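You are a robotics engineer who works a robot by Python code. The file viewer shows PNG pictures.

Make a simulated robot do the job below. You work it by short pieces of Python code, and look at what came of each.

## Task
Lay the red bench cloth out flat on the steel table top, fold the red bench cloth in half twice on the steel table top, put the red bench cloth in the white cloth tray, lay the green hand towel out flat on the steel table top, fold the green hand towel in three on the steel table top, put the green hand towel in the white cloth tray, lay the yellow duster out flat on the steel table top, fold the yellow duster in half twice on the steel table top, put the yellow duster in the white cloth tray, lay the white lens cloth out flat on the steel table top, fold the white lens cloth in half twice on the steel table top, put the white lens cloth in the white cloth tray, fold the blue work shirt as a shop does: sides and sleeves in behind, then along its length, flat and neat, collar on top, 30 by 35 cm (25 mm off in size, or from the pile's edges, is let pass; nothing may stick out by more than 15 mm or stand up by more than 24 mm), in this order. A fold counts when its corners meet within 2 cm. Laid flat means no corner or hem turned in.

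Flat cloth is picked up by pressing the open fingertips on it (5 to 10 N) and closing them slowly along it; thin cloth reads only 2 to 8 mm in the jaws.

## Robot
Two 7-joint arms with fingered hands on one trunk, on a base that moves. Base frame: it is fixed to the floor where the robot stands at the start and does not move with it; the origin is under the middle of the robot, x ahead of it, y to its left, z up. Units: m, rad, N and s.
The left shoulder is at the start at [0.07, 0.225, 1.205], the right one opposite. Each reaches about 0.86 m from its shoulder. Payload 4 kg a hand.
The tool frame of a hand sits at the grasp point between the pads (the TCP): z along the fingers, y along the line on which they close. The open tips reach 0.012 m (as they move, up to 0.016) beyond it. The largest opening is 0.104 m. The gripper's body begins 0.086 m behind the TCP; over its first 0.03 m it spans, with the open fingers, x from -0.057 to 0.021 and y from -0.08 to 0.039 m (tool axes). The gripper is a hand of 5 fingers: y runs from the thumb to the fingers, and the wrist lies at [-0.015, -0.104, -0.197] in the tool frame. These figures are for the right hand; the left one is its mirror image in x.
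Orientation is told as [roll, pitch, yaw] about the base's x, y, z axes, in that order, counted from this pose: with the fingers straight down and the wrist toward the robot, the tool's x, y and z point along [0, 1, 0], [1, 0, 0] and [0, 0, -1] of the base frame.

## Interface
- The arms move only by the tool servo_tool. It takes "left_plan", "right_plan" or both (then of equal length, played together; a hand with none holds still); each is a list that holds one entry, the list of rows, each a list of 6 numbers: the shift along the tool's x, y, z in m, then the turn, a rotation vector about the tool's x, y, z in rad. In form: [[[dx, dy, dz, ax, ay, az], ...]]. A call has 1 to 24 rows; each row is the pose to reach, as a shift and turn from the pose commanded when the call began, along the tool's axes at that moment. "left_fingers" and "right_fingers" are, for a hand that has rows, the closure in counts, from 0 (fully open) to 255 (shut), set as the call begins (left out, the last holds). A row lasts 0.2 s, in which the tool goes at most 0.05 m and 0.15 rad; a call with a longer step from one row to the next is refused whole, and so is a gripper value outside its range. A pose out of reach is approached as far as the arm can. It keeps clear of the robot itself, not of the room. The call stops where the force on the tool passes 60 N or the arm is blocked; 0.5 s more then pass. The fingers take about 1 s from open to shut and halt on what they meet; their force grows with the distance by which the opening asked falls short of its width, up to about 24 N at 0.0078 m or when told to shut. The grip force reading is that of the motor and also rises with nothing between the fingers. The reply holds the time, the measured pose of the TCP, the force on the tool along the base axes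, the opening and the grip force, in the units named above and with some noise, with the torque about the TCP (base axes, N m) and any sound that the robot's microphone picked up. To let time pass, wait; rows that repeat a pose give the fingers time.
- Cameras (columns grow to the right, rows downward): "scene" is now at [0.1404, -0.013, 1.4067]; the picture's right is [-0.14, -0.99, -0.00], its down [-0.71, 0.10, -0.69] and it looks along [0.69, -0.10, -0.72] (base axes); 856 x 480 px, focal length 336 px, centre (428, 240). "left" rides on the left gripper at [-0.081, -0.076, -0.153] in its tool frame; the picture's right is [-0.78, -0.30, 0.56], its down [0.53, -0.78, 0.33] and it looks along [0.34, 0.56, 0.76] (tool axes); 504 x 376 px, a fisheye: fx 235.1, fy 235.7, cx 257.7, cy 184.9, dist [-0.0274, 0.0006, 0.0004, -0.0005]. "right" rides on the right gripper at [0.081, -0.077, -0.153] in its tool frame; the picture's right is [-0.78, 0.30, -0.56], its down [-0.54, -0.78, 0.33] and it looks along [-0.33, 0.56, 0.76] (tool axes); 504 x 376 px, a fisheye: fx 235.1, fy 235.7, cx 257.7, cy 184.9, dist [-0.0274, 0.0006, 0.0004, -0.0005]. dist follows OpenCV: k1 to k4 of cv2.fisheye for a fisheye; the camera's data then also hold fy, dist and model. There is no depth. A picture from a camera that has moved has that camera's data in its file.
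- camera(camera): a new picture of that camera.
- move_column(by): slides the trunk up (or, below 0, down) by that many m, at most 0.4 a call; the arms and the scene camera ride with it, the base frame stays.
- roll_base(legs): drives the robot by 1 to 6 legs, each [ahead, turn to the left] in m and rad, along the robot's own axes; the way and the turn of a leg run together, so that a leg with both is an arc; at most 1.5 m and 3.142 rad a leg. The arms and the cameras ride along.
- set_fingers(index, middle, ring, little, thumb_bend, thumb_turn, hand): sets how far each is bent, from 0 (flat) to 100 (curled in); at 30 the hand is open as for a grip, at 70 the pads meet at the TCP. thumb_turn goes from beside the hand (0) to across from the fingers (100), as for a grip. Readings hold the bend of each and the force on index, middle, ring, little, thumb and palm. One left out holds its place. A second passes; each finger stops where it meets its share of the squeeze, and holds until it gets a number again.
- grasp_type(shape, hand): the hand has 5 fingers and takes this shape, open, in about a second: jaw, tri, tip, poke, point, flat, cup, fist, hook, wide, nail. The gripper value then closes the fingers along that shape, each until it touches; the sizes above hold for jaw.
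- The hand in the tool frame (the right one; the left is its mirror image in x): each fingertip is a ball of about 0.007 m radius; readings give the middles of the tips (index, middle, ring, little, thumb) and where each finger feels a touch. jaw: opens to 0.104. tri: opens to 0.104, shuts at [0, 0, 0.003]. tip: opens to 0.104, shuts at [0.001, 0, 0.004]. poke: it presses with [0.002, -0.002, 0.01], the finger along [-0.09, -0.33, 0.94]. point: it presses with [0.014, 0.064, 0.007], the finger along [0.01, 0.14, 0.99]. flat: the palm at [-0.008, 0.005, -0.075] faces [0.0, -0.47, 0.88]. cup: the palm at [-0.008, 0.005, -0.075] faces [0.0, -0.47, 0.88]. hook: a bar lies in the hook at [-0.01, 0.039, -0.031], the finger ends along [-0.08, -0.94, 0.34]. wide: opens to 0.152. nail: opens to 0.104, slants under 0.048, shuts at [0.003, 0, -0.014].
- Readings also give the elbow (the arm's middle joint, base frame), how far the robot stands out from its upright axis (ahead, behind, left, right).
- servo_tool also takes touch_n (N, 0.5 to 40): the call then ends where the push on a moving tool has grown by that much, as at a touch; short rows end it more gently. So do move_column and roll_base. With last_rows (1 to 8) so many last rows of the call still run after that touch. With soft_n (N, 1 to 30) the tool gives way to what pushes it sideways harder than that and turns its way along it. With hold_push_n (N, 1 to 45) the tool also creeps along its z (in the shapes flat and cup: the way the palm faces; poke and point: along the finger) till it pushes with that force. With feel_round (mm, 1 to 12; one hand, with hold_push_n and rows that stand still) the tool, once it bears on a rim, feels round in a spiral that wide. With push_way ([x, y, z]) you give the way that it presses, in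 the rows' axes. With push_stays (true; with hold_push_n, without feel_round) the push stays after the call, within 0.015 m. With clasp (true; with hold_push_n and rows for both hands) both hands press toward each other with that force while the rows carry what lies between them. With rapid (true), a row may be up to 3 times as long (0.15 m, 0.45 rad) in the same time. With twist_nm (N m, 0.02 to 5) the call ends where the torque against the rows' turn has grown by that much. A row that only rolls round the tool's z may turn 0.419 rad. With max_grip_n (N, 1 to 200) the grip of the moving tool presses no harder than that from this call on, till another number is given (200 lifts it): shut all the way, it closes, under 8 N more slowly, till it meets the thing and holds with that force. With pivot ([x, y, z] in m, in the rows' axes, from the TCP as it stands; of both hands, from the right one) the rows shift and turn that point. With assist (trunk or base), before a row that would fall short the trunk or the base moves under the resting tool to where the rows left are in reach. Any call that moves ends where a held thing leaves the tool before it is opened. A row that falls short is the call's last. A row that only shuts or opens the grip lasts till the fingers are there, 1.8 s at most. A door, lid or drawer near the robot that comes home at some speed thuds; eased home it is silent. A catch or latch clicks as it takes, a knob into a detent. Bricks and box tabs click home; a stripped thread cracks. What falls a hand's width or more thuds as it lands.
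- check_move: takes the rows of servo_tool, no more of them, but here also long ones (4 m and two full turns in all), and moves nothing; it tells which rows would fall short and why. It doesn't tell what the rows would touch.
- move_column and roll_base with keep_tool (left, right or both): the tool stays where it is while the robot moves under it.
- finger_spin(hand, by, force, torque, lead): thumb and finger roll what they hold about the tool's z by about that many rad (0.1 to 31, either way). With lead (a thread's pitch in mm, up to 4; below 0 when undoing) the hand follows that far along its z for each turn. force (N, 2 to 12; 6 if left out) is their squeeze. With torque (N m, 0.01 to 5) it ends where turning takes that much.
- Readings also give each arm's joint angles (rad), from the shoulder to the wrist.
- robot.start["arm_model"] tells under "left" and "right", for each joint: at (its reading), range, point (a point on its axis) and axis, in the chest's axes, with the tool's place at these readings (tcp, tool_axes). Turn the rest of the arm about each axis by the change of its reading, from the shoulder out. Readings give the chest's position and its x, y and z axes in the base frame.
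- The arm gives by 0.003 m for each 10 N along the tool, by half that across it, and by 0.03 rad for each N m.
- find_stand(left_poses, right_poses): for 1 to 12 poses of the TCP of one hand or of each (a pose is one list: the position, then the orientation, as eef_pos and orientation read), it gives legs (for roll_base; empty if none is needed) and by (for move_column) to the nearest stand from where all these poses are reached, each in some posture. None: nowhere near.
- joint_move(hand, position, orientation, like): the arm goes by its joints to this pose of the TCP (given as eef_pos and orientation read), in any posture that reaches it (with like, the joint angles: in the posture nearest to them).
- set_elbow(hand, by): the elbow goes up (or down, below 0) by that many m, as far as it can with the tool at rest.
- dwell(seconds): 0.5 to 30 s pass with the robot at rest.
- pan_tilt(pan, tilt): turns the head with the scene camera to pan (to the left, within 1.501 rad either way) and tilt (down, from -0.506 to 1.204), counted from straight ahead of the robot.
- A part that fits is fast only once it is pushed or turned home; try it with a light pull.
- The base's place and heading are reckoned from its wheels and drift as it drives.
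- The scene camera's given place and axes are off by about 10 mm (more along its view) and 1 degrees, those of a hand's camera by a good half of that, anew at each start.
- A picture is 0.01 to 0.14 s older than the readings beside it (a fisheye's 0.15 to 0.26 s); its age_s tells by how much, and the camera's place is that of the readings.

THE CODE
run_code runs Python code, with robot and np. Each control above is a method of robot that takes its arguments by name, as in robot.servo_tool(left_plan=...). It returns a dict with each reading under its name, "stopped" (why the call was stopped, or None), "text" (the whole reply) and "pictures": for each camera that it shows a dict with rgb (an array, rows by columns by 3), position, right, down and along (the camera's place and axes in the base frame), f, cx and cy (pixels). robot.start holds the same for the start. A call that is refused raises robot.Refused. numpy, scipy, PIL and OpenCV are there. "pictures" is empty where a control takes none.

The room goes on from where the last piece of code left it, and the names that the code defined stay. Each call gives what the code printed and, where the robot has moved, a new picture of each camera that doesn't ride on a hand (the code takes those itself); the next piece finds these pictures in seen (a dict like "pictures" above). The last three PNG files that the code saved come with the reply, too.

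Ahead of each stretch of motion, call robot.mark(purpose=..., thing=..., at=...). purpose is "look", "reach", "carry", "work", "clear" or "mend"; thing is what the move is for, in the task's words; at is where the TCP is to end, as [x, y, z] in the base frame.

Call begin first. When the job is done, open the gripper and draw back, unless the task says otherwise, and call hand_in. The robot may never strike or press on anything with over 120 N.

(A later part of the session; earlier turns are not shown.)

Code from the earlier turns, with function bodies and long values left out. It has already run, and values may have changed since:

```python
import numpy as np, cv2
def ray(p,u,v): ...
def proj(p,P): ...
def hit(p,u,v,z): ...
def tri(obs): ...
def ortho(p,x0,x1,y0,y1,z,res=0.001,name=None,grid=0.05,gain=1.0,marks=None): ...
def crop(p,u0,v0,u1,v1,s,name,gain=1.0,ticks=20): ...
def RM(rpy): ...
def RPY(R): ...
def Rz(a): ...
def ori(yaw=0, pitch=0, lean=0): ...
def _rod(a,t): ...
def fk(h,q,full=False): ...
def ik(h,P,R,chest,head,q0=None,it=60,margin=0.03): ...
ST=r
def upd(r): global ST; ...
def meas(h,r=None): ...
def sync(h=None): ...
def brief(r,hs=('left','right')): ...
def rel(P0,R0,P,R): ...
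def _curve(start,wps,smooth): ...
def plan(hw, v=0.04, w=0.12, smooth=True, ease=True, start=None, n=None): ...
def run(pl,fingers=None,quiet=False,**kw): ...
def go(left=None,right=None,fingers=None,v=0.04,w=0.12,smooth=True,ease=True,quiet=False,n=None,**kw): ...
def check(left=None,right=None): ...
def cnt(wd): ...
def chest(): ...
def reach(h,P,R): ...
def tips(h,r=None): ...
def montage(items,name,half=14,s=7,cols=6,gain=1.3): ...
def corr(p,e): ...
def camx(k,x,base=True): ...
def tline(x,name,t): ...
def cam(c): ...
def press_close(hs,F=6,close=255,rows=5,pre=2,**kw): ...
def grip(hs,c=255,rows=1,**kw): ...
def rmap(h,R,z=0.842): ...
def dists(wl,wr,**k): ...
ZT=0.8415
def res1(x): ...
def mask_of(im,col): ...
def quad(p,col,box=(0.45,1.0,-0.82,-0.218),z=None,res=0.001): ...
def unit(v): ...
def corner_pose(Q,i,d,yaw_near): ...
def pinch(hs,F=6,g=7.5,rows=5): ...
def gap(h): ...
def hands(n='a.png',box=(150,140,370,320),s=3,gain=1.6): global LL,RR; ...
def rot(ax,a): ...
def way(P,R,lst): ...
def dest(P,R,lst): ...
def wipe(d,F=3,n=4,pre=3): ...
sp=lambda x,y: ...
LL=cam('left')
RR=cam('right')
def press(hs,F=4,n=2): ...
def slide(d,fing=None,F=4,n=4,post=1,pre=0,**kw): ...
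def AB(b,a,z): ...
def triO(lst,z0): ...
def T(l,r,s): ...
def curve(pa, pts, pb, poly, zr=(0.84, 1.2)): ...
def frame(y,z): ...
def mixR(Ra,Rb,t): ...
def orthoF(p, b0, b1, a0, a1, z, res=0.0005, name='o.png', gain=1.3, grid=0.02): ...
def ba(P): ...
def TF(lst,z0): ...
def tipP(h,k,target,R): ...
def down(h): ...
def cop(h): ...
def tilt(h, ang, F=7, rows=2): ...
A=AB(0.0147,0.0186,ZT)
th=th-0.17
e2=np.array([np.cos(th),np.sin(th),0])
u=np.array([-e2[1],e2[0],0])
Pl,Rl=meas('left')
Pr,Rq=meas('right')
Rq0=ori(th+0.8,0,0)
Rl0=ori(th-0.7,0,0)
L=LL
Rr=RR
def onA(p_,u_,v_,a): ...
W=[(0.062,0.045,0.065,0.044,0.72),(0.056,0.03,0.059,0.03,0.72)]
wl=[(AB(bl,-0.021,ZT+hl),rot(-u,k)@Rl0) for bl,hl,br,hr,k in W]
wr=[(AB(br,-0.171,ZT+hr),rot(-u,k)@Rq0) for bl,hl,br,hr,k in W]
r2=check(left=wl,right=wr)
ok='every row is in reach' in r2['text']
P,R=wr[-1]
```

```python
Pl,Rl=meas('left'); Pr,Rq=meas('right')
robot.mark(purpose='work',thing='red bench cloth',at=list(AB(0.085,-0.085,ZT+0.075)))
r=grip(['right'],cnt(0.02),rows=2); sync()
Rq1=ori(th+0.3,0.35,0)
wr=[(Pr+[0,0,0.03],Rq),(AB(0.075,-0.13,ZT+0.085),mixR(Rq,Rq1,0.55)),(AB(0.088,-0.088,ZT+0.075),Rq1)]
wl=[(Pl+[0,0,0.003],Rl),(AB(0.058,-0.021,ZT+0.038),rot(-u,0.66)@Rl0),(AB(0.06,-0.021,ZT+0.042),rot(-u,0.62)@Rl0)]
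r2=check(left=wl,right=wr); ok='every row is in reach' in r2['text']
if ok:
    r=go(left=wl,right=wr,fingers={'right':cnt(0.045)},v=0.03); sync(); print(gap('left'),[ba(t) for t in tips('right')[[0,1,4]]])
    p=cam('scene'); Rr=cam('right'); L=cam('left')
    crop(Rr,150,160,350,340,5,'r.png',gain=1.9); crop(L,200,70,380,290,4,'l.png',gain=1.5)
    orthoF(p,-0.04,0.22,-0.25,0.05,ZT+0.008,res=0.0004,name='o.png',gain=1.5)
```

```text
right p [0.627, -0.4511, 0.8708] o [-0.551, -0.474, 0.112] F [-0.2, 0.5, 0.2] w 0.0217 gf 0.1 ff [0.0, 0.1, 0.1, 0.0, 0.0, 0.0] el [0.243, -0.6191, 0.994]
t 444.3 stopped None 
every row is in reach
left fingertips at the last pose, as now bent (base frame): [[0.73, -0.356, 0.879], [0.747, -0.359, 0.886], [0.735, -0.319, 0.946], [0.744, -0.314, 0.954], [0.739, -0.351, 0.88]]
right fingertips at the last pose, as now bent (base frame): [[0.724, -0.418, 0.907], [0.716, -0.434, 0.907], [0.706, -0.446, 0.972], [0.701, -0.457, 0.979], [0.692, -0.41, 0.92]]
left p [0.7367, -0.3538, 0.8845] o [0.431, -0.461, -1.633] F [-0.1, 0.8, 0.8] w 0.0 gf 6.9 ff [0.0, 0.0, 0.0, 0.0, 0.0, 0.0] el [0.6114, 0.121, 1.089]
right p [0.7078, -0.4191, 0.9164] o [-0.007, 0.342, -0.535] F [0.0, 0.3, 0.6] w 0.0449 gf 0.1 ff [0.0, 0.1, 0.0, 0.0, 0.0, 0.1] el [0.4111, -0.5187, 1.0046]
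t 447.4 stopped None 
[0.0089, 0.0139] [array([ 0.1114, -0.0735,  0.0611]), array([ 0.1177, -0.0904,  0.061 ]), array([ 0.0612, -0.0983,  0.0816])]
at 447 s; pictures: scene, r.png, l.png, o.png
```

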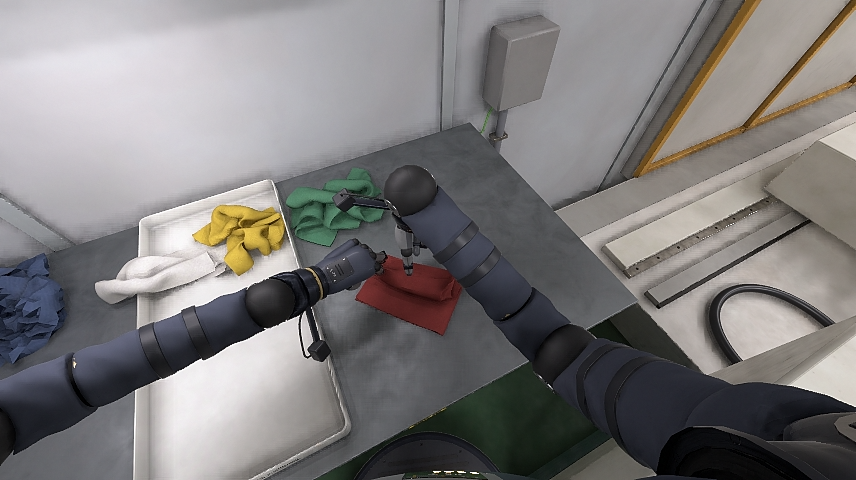

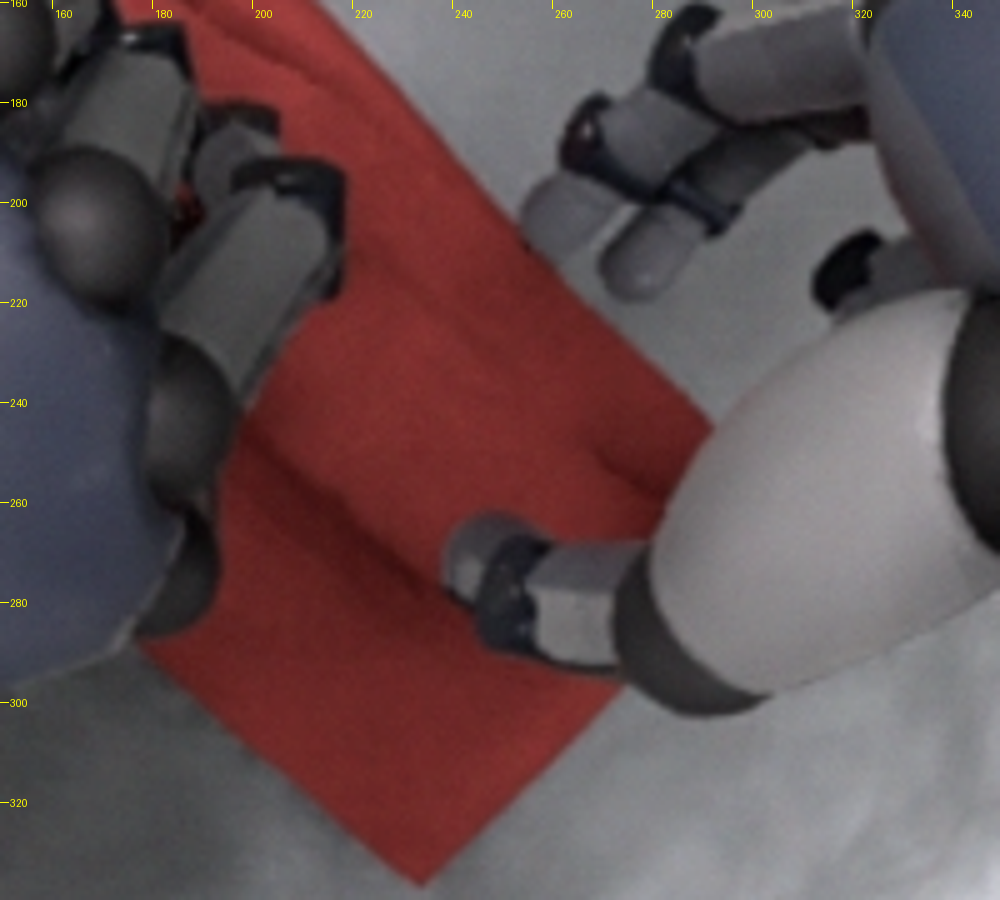

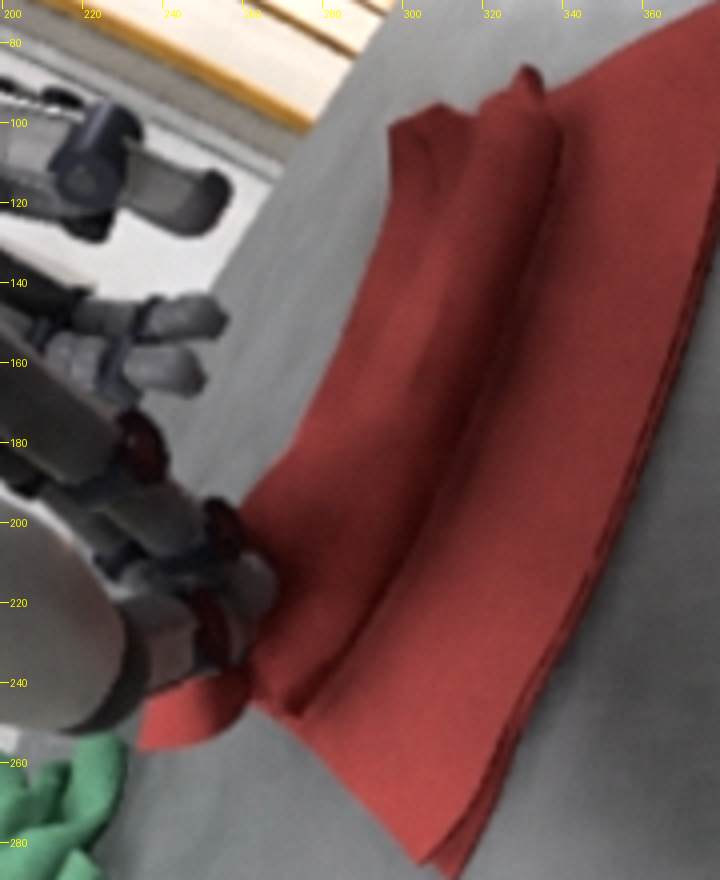

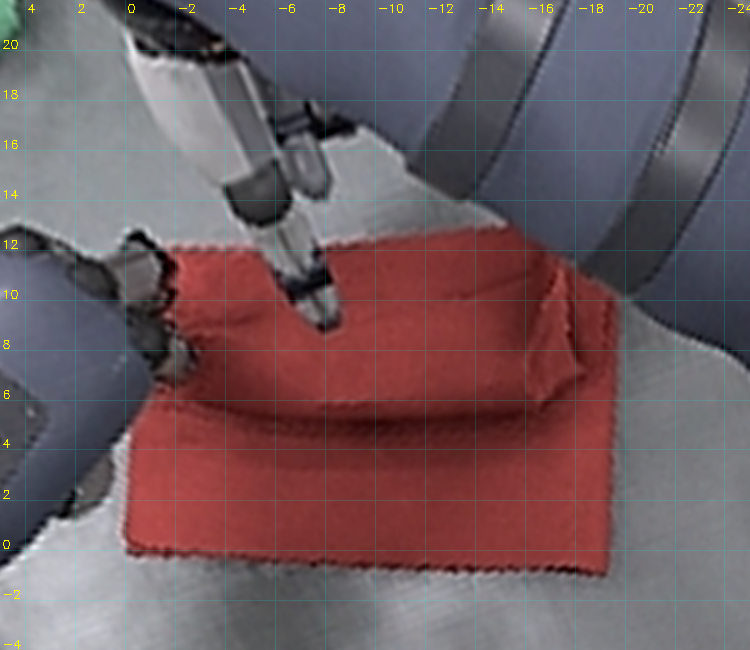

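```python
z0=ZT+0.008
sp=[proj(p,AB(b,a,z0)) for b,a in [(0.121,-0.02),(0.121,-0.045),(0.122,-0.08),(0.126,-0.115),(0.13,-0.15)]]
for q in curve(p,sp,L,[(255,202),(260,195),(273,180),(287,145),(297,115),(296,102)]): print('edge S-L',ba(q[:3]),q[3])
for q in curve(Rr,[(222,170),(240,193),(262,218),(290,243)],L,[(255,202),(260,195),(273,180),(287,145),(297,115),(296,102)]): print('edge R-L',ba(q[:3]),q[3])
for q in curve(Rr,[(195,163),(205,170),(218,176)],p,[proj(p,AB(b,a,z0)) for b,a in [(0.12,0.0),(0.121,-0.02),(0.121,-0.045)]]): print('edge2 R-S',ba(q[:3]),q[3])
print(ba(np.array(Rr['position'])))
orthoF(Rr,-0.02,0.16,-0.21,0.03,ZT+0.02,res=0.00025,name='r.png',gain=1.9,grid=0.01)
```

```text
edge S-L [ 0.1035 -0.0357  0.0355] 0.01
edge S-L [ 0.1091 -0.0517  0.0285] 0.0
edge S-L [ 0.1147 -0.084   0.0215] 0.0
edge S-L [ 0.1189 -0.1178  0.0205] 0.0
edge S-L [ 0.1211 -0.1524  0.0225] 0.0
edge R-L [ 0.1113 -0.0375  0.0305] 0.006
edge R-L [ 0.1132 -0.065   0.0235] 0.0
edge R-L [ 0.1146 -0.1003  0.0215] 0.0
edge R-L [ 0.1201 -0.1461  0.0225] 0.0
edge2 R-S [ 0.0941 -0.0148  0.0495] 0.006
edge2 R-S [ 0.0923 -0.0227  0.0575] 0.0
edge2 R-S [ 0.1013 -0.0351  0.0425] 0.0
[ 0.0457 -0.0142  0.2431]
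at 447 s; pictures: r.png
```

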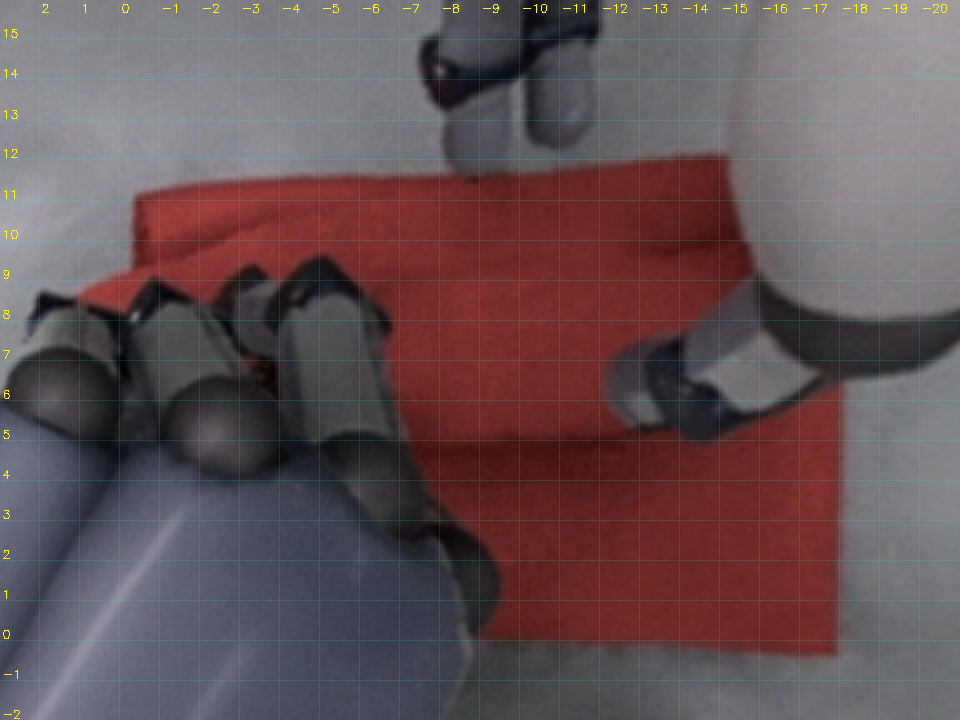

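```python
Rq1=ori(th+0.2,0.35,0)
r=go(left=[(AB(0.074,-0.019,ZT+0.072),rot(-u,0.55)@Rl0)],right=[(AB(0.112,-0.088,ZT+0.058),Rq1)],v=0.02); sync()
print([ba(t) for t in tips('right')[[0,1,4]]],[ba(t) for t in tips('left')[[0,1,4]]])
p=cam('scene'); Rr=cam('right'); L=cam('left')
crop(Rr,150,160,350,340,5,'r.png',gain=1.9); crop(L,220,90,380,290,5,'l.png',gain=1.5)
orthoF(p,-0.04,0.22,-0.25,0.05,ZT+0.008,res=0.0004,name='o.png',gain=1.5)
```

```text
left p [0.7497, -0.3586, 0.9138] o [0.376, -0.404, -1.605] F [0.3, 0.0, 0.1] w 0.0 gf 7.1 ff [0.1, 0.0, 0.1, 0.0, 0.0, 0.1] el [0.6478, 0.1097, 1.1248]
right p [0.7224, -0.4349, 0.8996] o [-0.002, 0.354, -0.626] F [-0.1, -0.3, 0.1] w 0.0449 gf 0.1 ff [0.0, 0.0, 0.0, 0.0, 0.0, 0.0] el [0.4216, -0.5428, 1.0155]
t 448.3 stopped None 
[array([ 0.1342, -0.0756,  0.044 ]), array([ 0.1388, -0.0929,  0.0439]), array([ 0.0821, -0.0956,  0.0651])] [array([ 0.0701, -0.0242,  0.0667]), array([ 0.0844, -0.0141,  0.0729]), array([ 0.0714, -0.0154,  0.0679])]
at 448 s; pictures: scene, r.png, l.png, o.png
```

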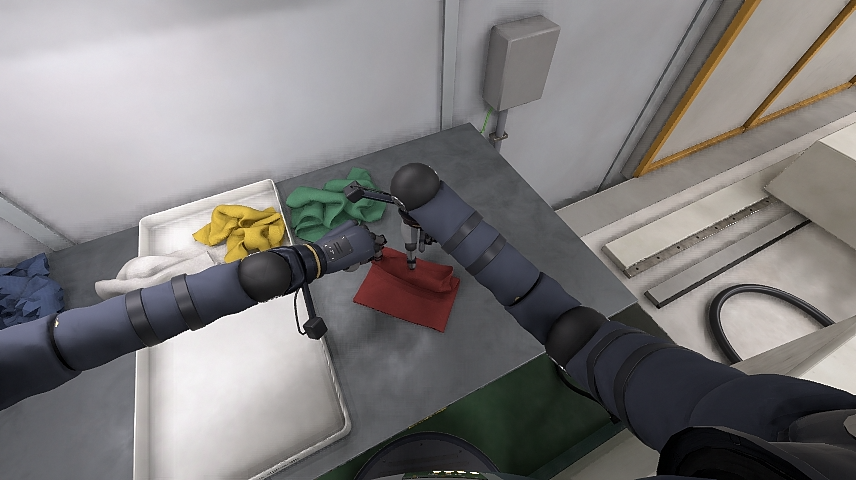

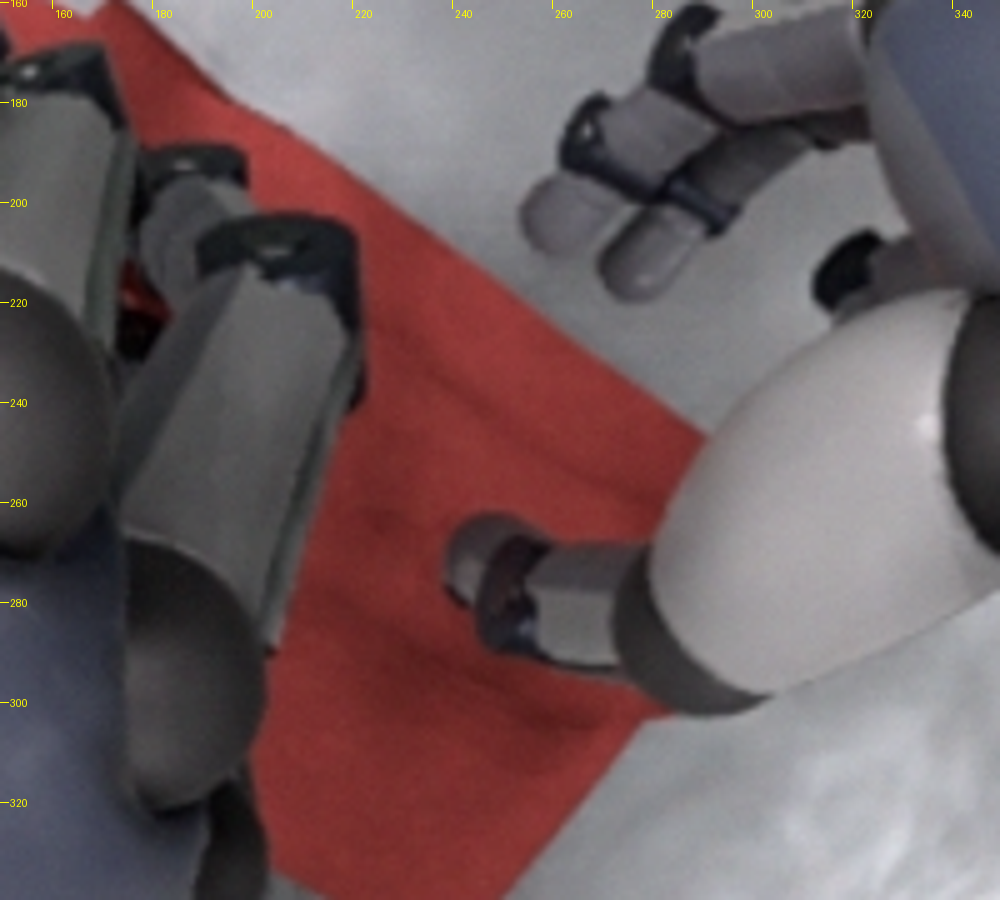

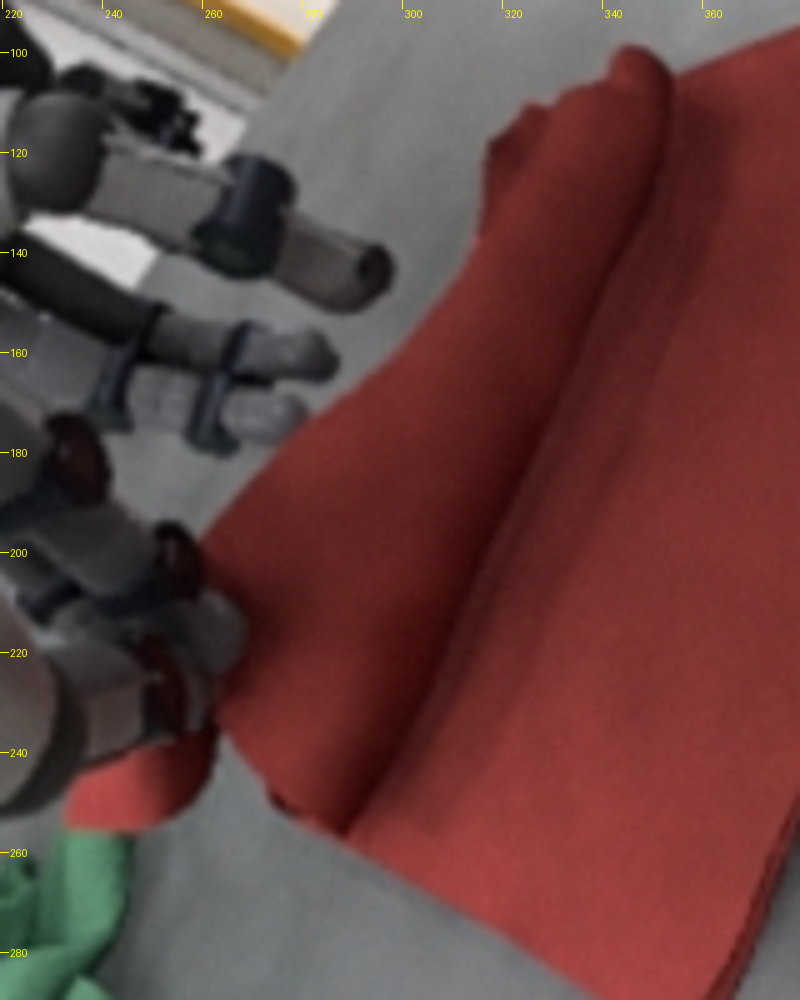

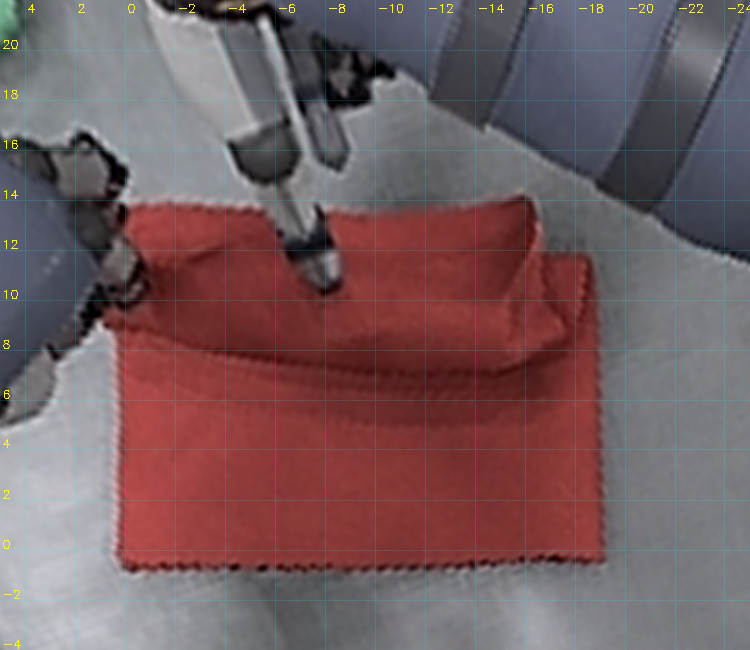

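```python
sp=[proj(p,AB(b,a,z0)) for b,a in [(0.138,0.0),(0.138,-0.02),(0.136,-0.055),(0.134,-0.095),(0.136,-0.125),(0.141,-0.16)]]
for q in curve(Rr,[(200,182),(215,191),(230,202),(246,214),(262,226),(290,246)],p,sp): print('edge R-S',ba(q[:3]),q[3])
for q in curve(L,[(262,195),(278,177),(298,160),(314,140),(316,122)],Rr,[(180,165),(200,182),(230,202),(262,226),(290,246),(320,268)]): print('sil L-R',ba(q[:3]),q[3])
for q in curve(L,[(262,195),(278,177),(298,160),(314,140),(316,122)],p,sp): print('sil L-S',ba(q[:3]),q[3])
print('inner',[ (ba(q[:3]),q[3]) for q in curve(Rr,[(228,228),(250,244),(280,262)],p,[proj(p,AB(b,a,z0)) for b,a in [(0.115,-0.01),(0.122,-0.04),(0.115,-0.09),(0.11,-0.15)]])])
```

```text
edge R-S [ 0.1094 -0.0248  0.0565] 0.0
edge R-S [ 0.1135 -0.0395  0.0475] 0.0
edge R-S [ 0.1171 -0.0563  0.0405] 0.0
edge R-S [ 0.1214 -0.0767  0.0315] 0.0
edge R-S [ 0.1259 -0.0998  0.0225] 0.0
edge R-S [ 0.1312 -0.1414  0.0195] 0.0
sil L-R [ 0.1123 -0.0438  0.0565] 0.0
sil L-R [ 0.1183 -0.0683  0.0455] 0.0
sil L-R [ 0.1245 -0.0985  0.0285] 0.0
sil L-R [ 0.1316 -0.1336  0.0155] 0.0
sil L-R [ 0.1326 -0.1576  0.0205] 0.0
sil L-S [ 0.1073 -0.0433  0.0585] 0.0
sil L-S [ 0.1119 -0.0679  0.0485] 0.0
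sil L-S [ 0.1209 -0.0979  0.0295] 0.0
sil L-S [ 0.1345 -0.1349  0.0135] 0.0
sil L-S [ 0.1326 -0.1576  0.0205] 0.0
inner [(array([ 0.0999, -0.0691,  0.0415]), np.float64(0.0)), (array([ 0.104 , -0.1001,  0.0275]), np.float64(0.0)), (array([ 0.1118, -0.1507,  0.0075]), np.float64(0.003))]
at 448 s; pictures: none, as the robot has not moved
```

```python
Rq1=rot(e2,0.3)@ori(th+0.1,0.5,0)
ft=lambda R,w: R@np.array([-0.0025,w/2+0.007,0.004])
w=0.032
W=[AB(0.14,-0.072,ZT+0.034),AB(0.135,-0.072,ZT+0.022),AB(0.118,-0.072,ZT+0.025),AB(0.107,-0.072,ZT+0.030)]
wr=[(q-ft(Rq1,w),Rq1) for q in W]
r2=check(right=wr); ok='every row is in reach' in r2['text']
if ok:
    robot.mark(purpose='reach',thing='red bench cloth',at=list(wr[-1][0]))
    r=go(right=wr,fingers={'right':cnt(w)},v=0.015); sync(); print([ba(t) for t in tips('right')[[0,1,4]]])
    Rr=cam('right'); L=cam('left')
    crop(Rr,170,160,330,320,5,'r.png',gain=1.9); crop(L,220,90,380,290,5,'l.png',gain=1.5)
```

```text
every row is in reach
right fingertips at the last pose, as now bent (base frame): [[0.746, -0.414, 0.872], [0.735, -0.428, 0.866], [0.707, -0.451, 0.929], [0.7, -0.461, 0.931], [0.696, -0.392, 0.896]]
right p [0.7179, -0.4086, 0.8849] o [0.335, 0.447, -0.571] F [-0.3, -0.5, 1.1] w 0.0334 gf 0.0 ff [0.0, 0.1, 0.0, 0.1, 0.1, 0.0] el [0.3872, -0.5754, 1.0095]
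t 450.5 stopped None 
[array([ 0.1053, -0.0607,  0.0326]), array([ 0.1077, -0.0778,  0.0273]), array([ 0.0659, -0.0801,  0.051 ])]
at 451 s; pictures: scene, r.png, l.png
```

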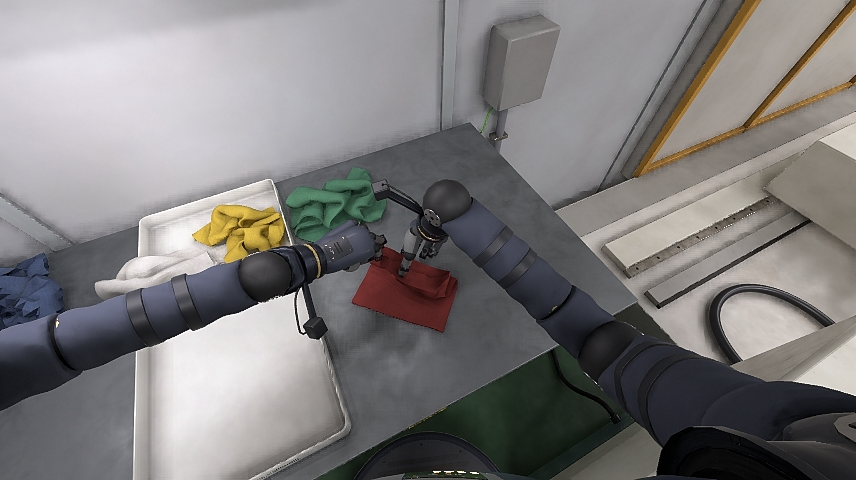

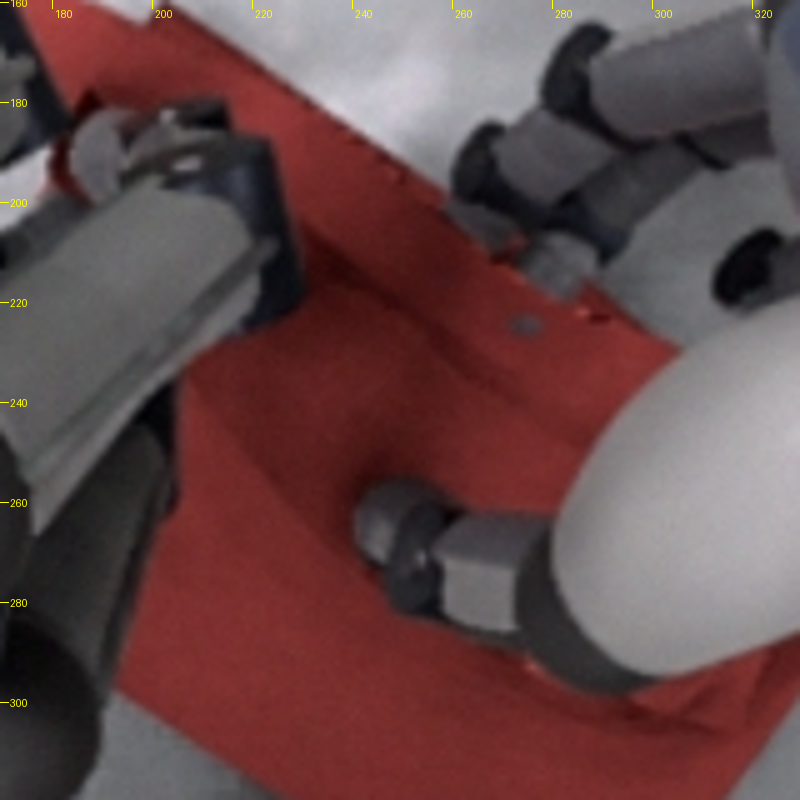

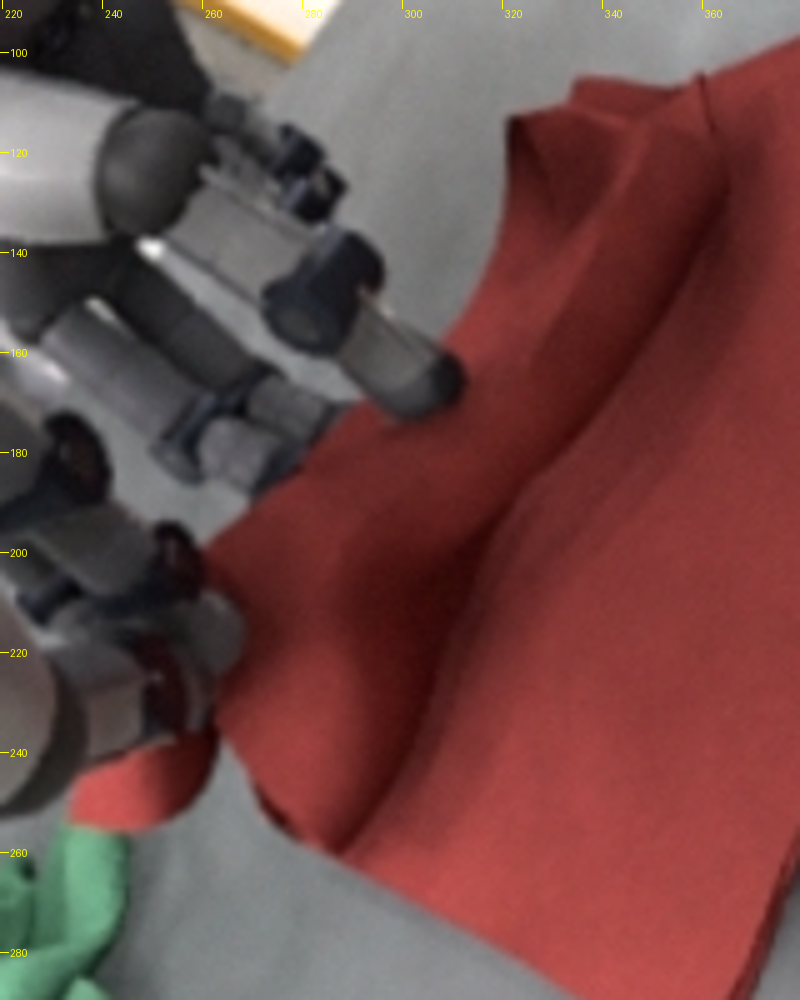

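```python
P,R=meas('right')
rows=[rel(P,R,P+R[:,1]*0.008*(k+1)/5+R[:,2]*0.004*(k+1)/5,R) for k in range(5)]; rows+=[rows[-1]]*2
r=upd(robot.servo_tool(right_plan=[rows],right_fingers=255,max_grip_n=6)); sync(); print(gap('right'),[ba(t) for t in tips('right')[[0,1,4]]])
Rr=cam('right'); L=cam('left')
crop(Rr,170,160,330,320,5,'r.png',gain=1.9); crop(L,220,90,380,290,5,'l.png',gain=1.5)
```

```text
[0.0168, 0.0181] [array([ 0.093 , -0.0592,  0.0349]), array([ 0.0954, -0.0759,  0.0268]), array([ 0.0817, -0.0713,  0.0376])]
at 453 s; pictures: scene, r.png, l.png
```

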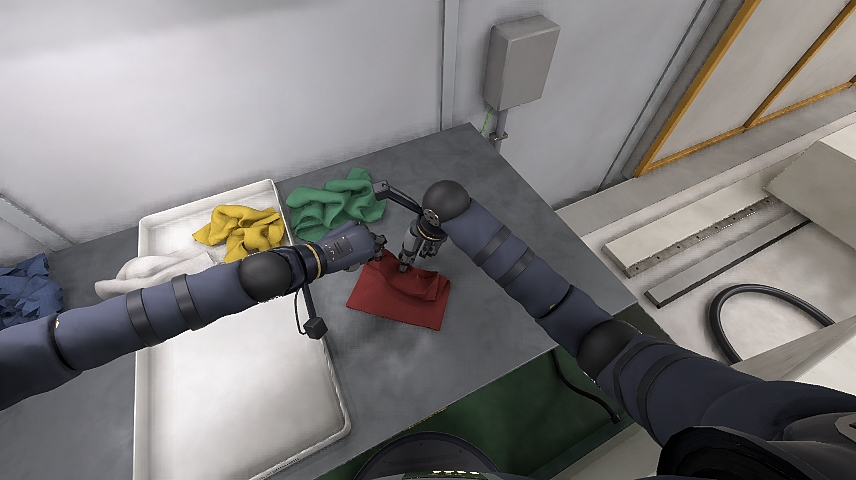

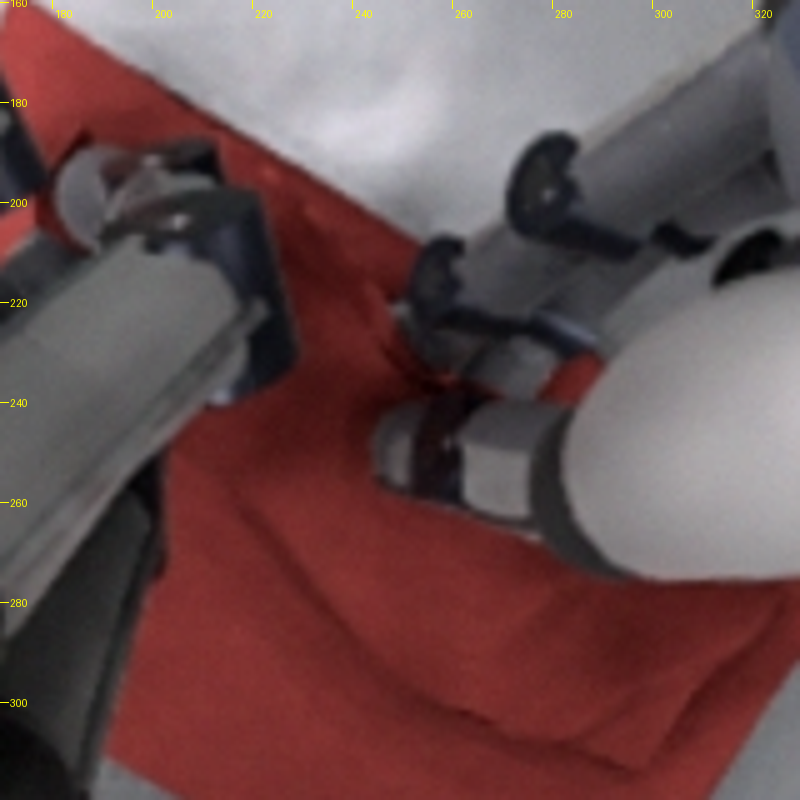

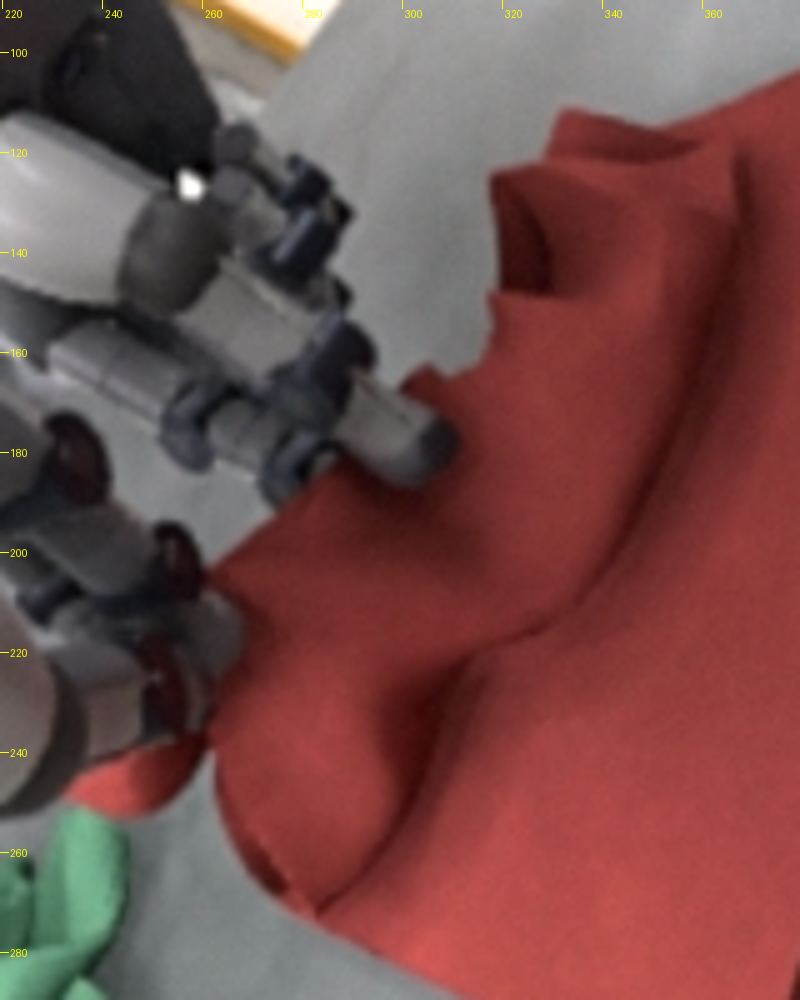

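```python
Pl,Rl=meas('left'); Pr,Rq=meas('right')
robot.mark(purpose='work',thing='red bench cloth',at=list(AB(0.09,-0.062,ZT+0.105)))
r=grip(['left'],cnt(0.018),rows=2); sync()
Rl2=ori(th-0.5,-0.45,0); Rq2=rot(e2,0.1)@ori(th+0.25,0.05,0)
wl=[(Pl+u*0.012+np.array([0,0,0.022]),Rl),(AB(0.07,0.03,ZT+0.115),mixR(Rl,Rl2,0.5)),(AB(0.075,0.055,ZT+0.125),Rl2)]
wr=[(Pr+[0,0,0.008],Rq),(AB(0.088,-0.066,ZT+0.07),mixR(Rq,Rq2,0.5)),(AB(0.09,-0.062,ZT+0.105),Rq2)]
r2=check(left=wl,right=wr); ok='every row is in reach' in r2['text']
if ok:
    r=go(left=wl,right=wr,v=0.02); sync(); print(gap('right'))
    p=cam('scene'); Rr=cam('right'); L=cam('left')
    crop(Rr,130,130,360,340,4,'r.png',gain=1.9); crop(L,220,60,420,290,4,'l.png',gain=1.5)
    crop(p,335,220,475,345,7,'c.png',gain=1.5)
```

```text
left p [0.7497, -0.3592, 0.9134] o [0.376, -0.404, -1.605] F [1.2, 0.4, -0.1] w 0.0191 gf 0.1 ff [0.0, 0.0, 0.0, 0.0, 0.0, 0.0] el [0.6478, 0.1097, 1.1248]
t 454.4 stopped None 
every row is in reach
left fingertips at the last pose, as now bent (base frame): [[0.8, -0.329, 0.97], [0.818, -0.325, 0.97], [0.822, -0.276, 1.013], [0.833, -0.269, 1.019], [0.802, -0.298, 0.956]]
right fingertips at the last pose, as now bent (base frame): [[0.738, -0.395, 0.942], [0.727, -0.41, 0.939], [0.709, -0.426, 1.009], [0.701, -0.436, 1.013], [0.722, -0.396, 0.942]]
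left p [0.8045, -0.3106, 0.9668] o [0.001, -0.456, -1.335] F [0.3, 0.2, -0.2] w 0.019 gf 0.1 ff [0.0, 0.0, 0.0, 0.0, 0.0, 0.0] el [0.6875, 0.1233, 1.2574]
right p [0.7291, -0.4018, 0.9477] o [0.094, 0.023, -0.575] F [-0.2, 0.2, 0.7] w 0.0 gf 6.0 ff [0.0, 0.2, 0.1, 0.0, 0.1, 0.0] el [0.4235, -0.5841, 1.0336]
t 456.5 stopped None 
[0.0155, 0.0153]
at 457 s; pictures: scene, r.png, l.png, c.png
```

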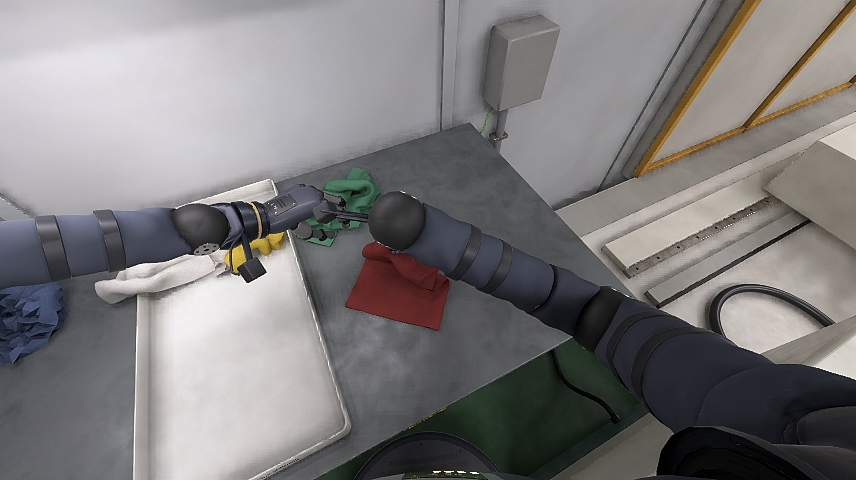

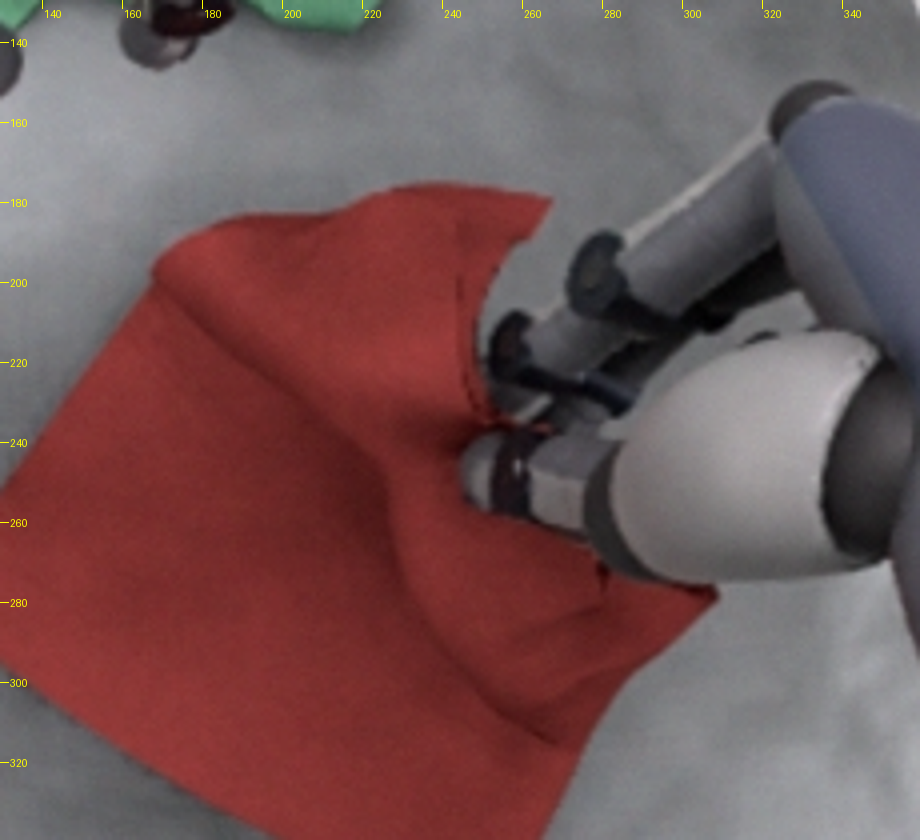

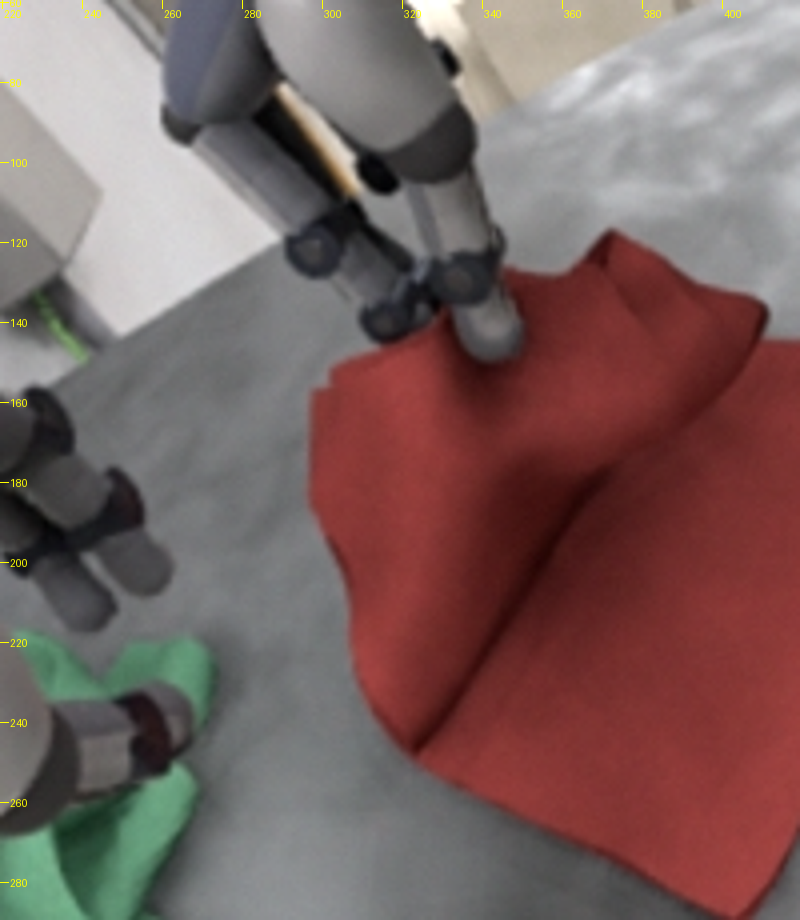

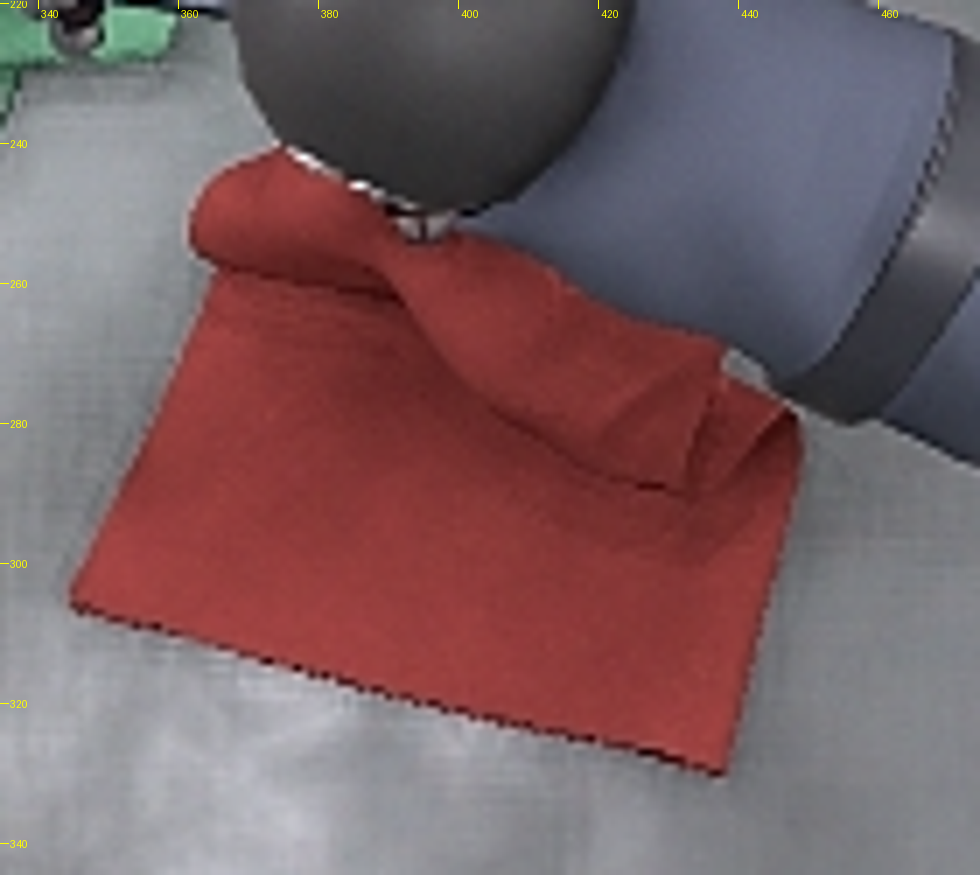

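```python
crop(Rr,205,160,285,240,12,'r.png',gain=2.0); crop(L,280,125,350,215,11,'l.png',gain=1.6)
C_,res=tri([(Rr,267.5,179.5),(L,302,151.5)]); print('C',ba(C_),res)
B_,res=tri([(Rr,243,183),(L,297.5,157)]); print('B',ba(B_),res)
print(ba(hit(p,344.5,306,ZT+0.003)),ba(hit(p,438,330,ZT+0.006)),[ba(t) for t in tips('right')[[0,1,4]]])
print('S',[(ba(t[0]),t[1]) for t in [tri([(p,438,269),(Rr,309,279)]),tri([(p,438,269),(L,345,126)]),tri([(p,432.5,290),(L,411,137)])]])
```

```text
C [ 0.143  -0.0418  0.0971] [0.0032, 0.0032]
B [ 0.1118 -0.0235  0.1128] [0.0011, 0.0011]
[-0.0204  0.0129  0.003 ] [-0.0025 -0.181   0.006 ] [array([ 0.0918, -0.0509,  0.102 ]), array([ 0.0964, -0.0689,  0.0999]), array([ 0.0824, -0.0632,  0.102 ])]
S [(array([ 0.1011, -0.1459,  0.0649]), [0.0081, 0.0081]), (array([ 0.1189, -0.1299,  0.0617]), [0.0257, 0.0257]), (array([ 0.0589, -0.1469,  0.0366]), [0.0001, 0.0001])]
at 457 s; pictures: r.png, l.png
```

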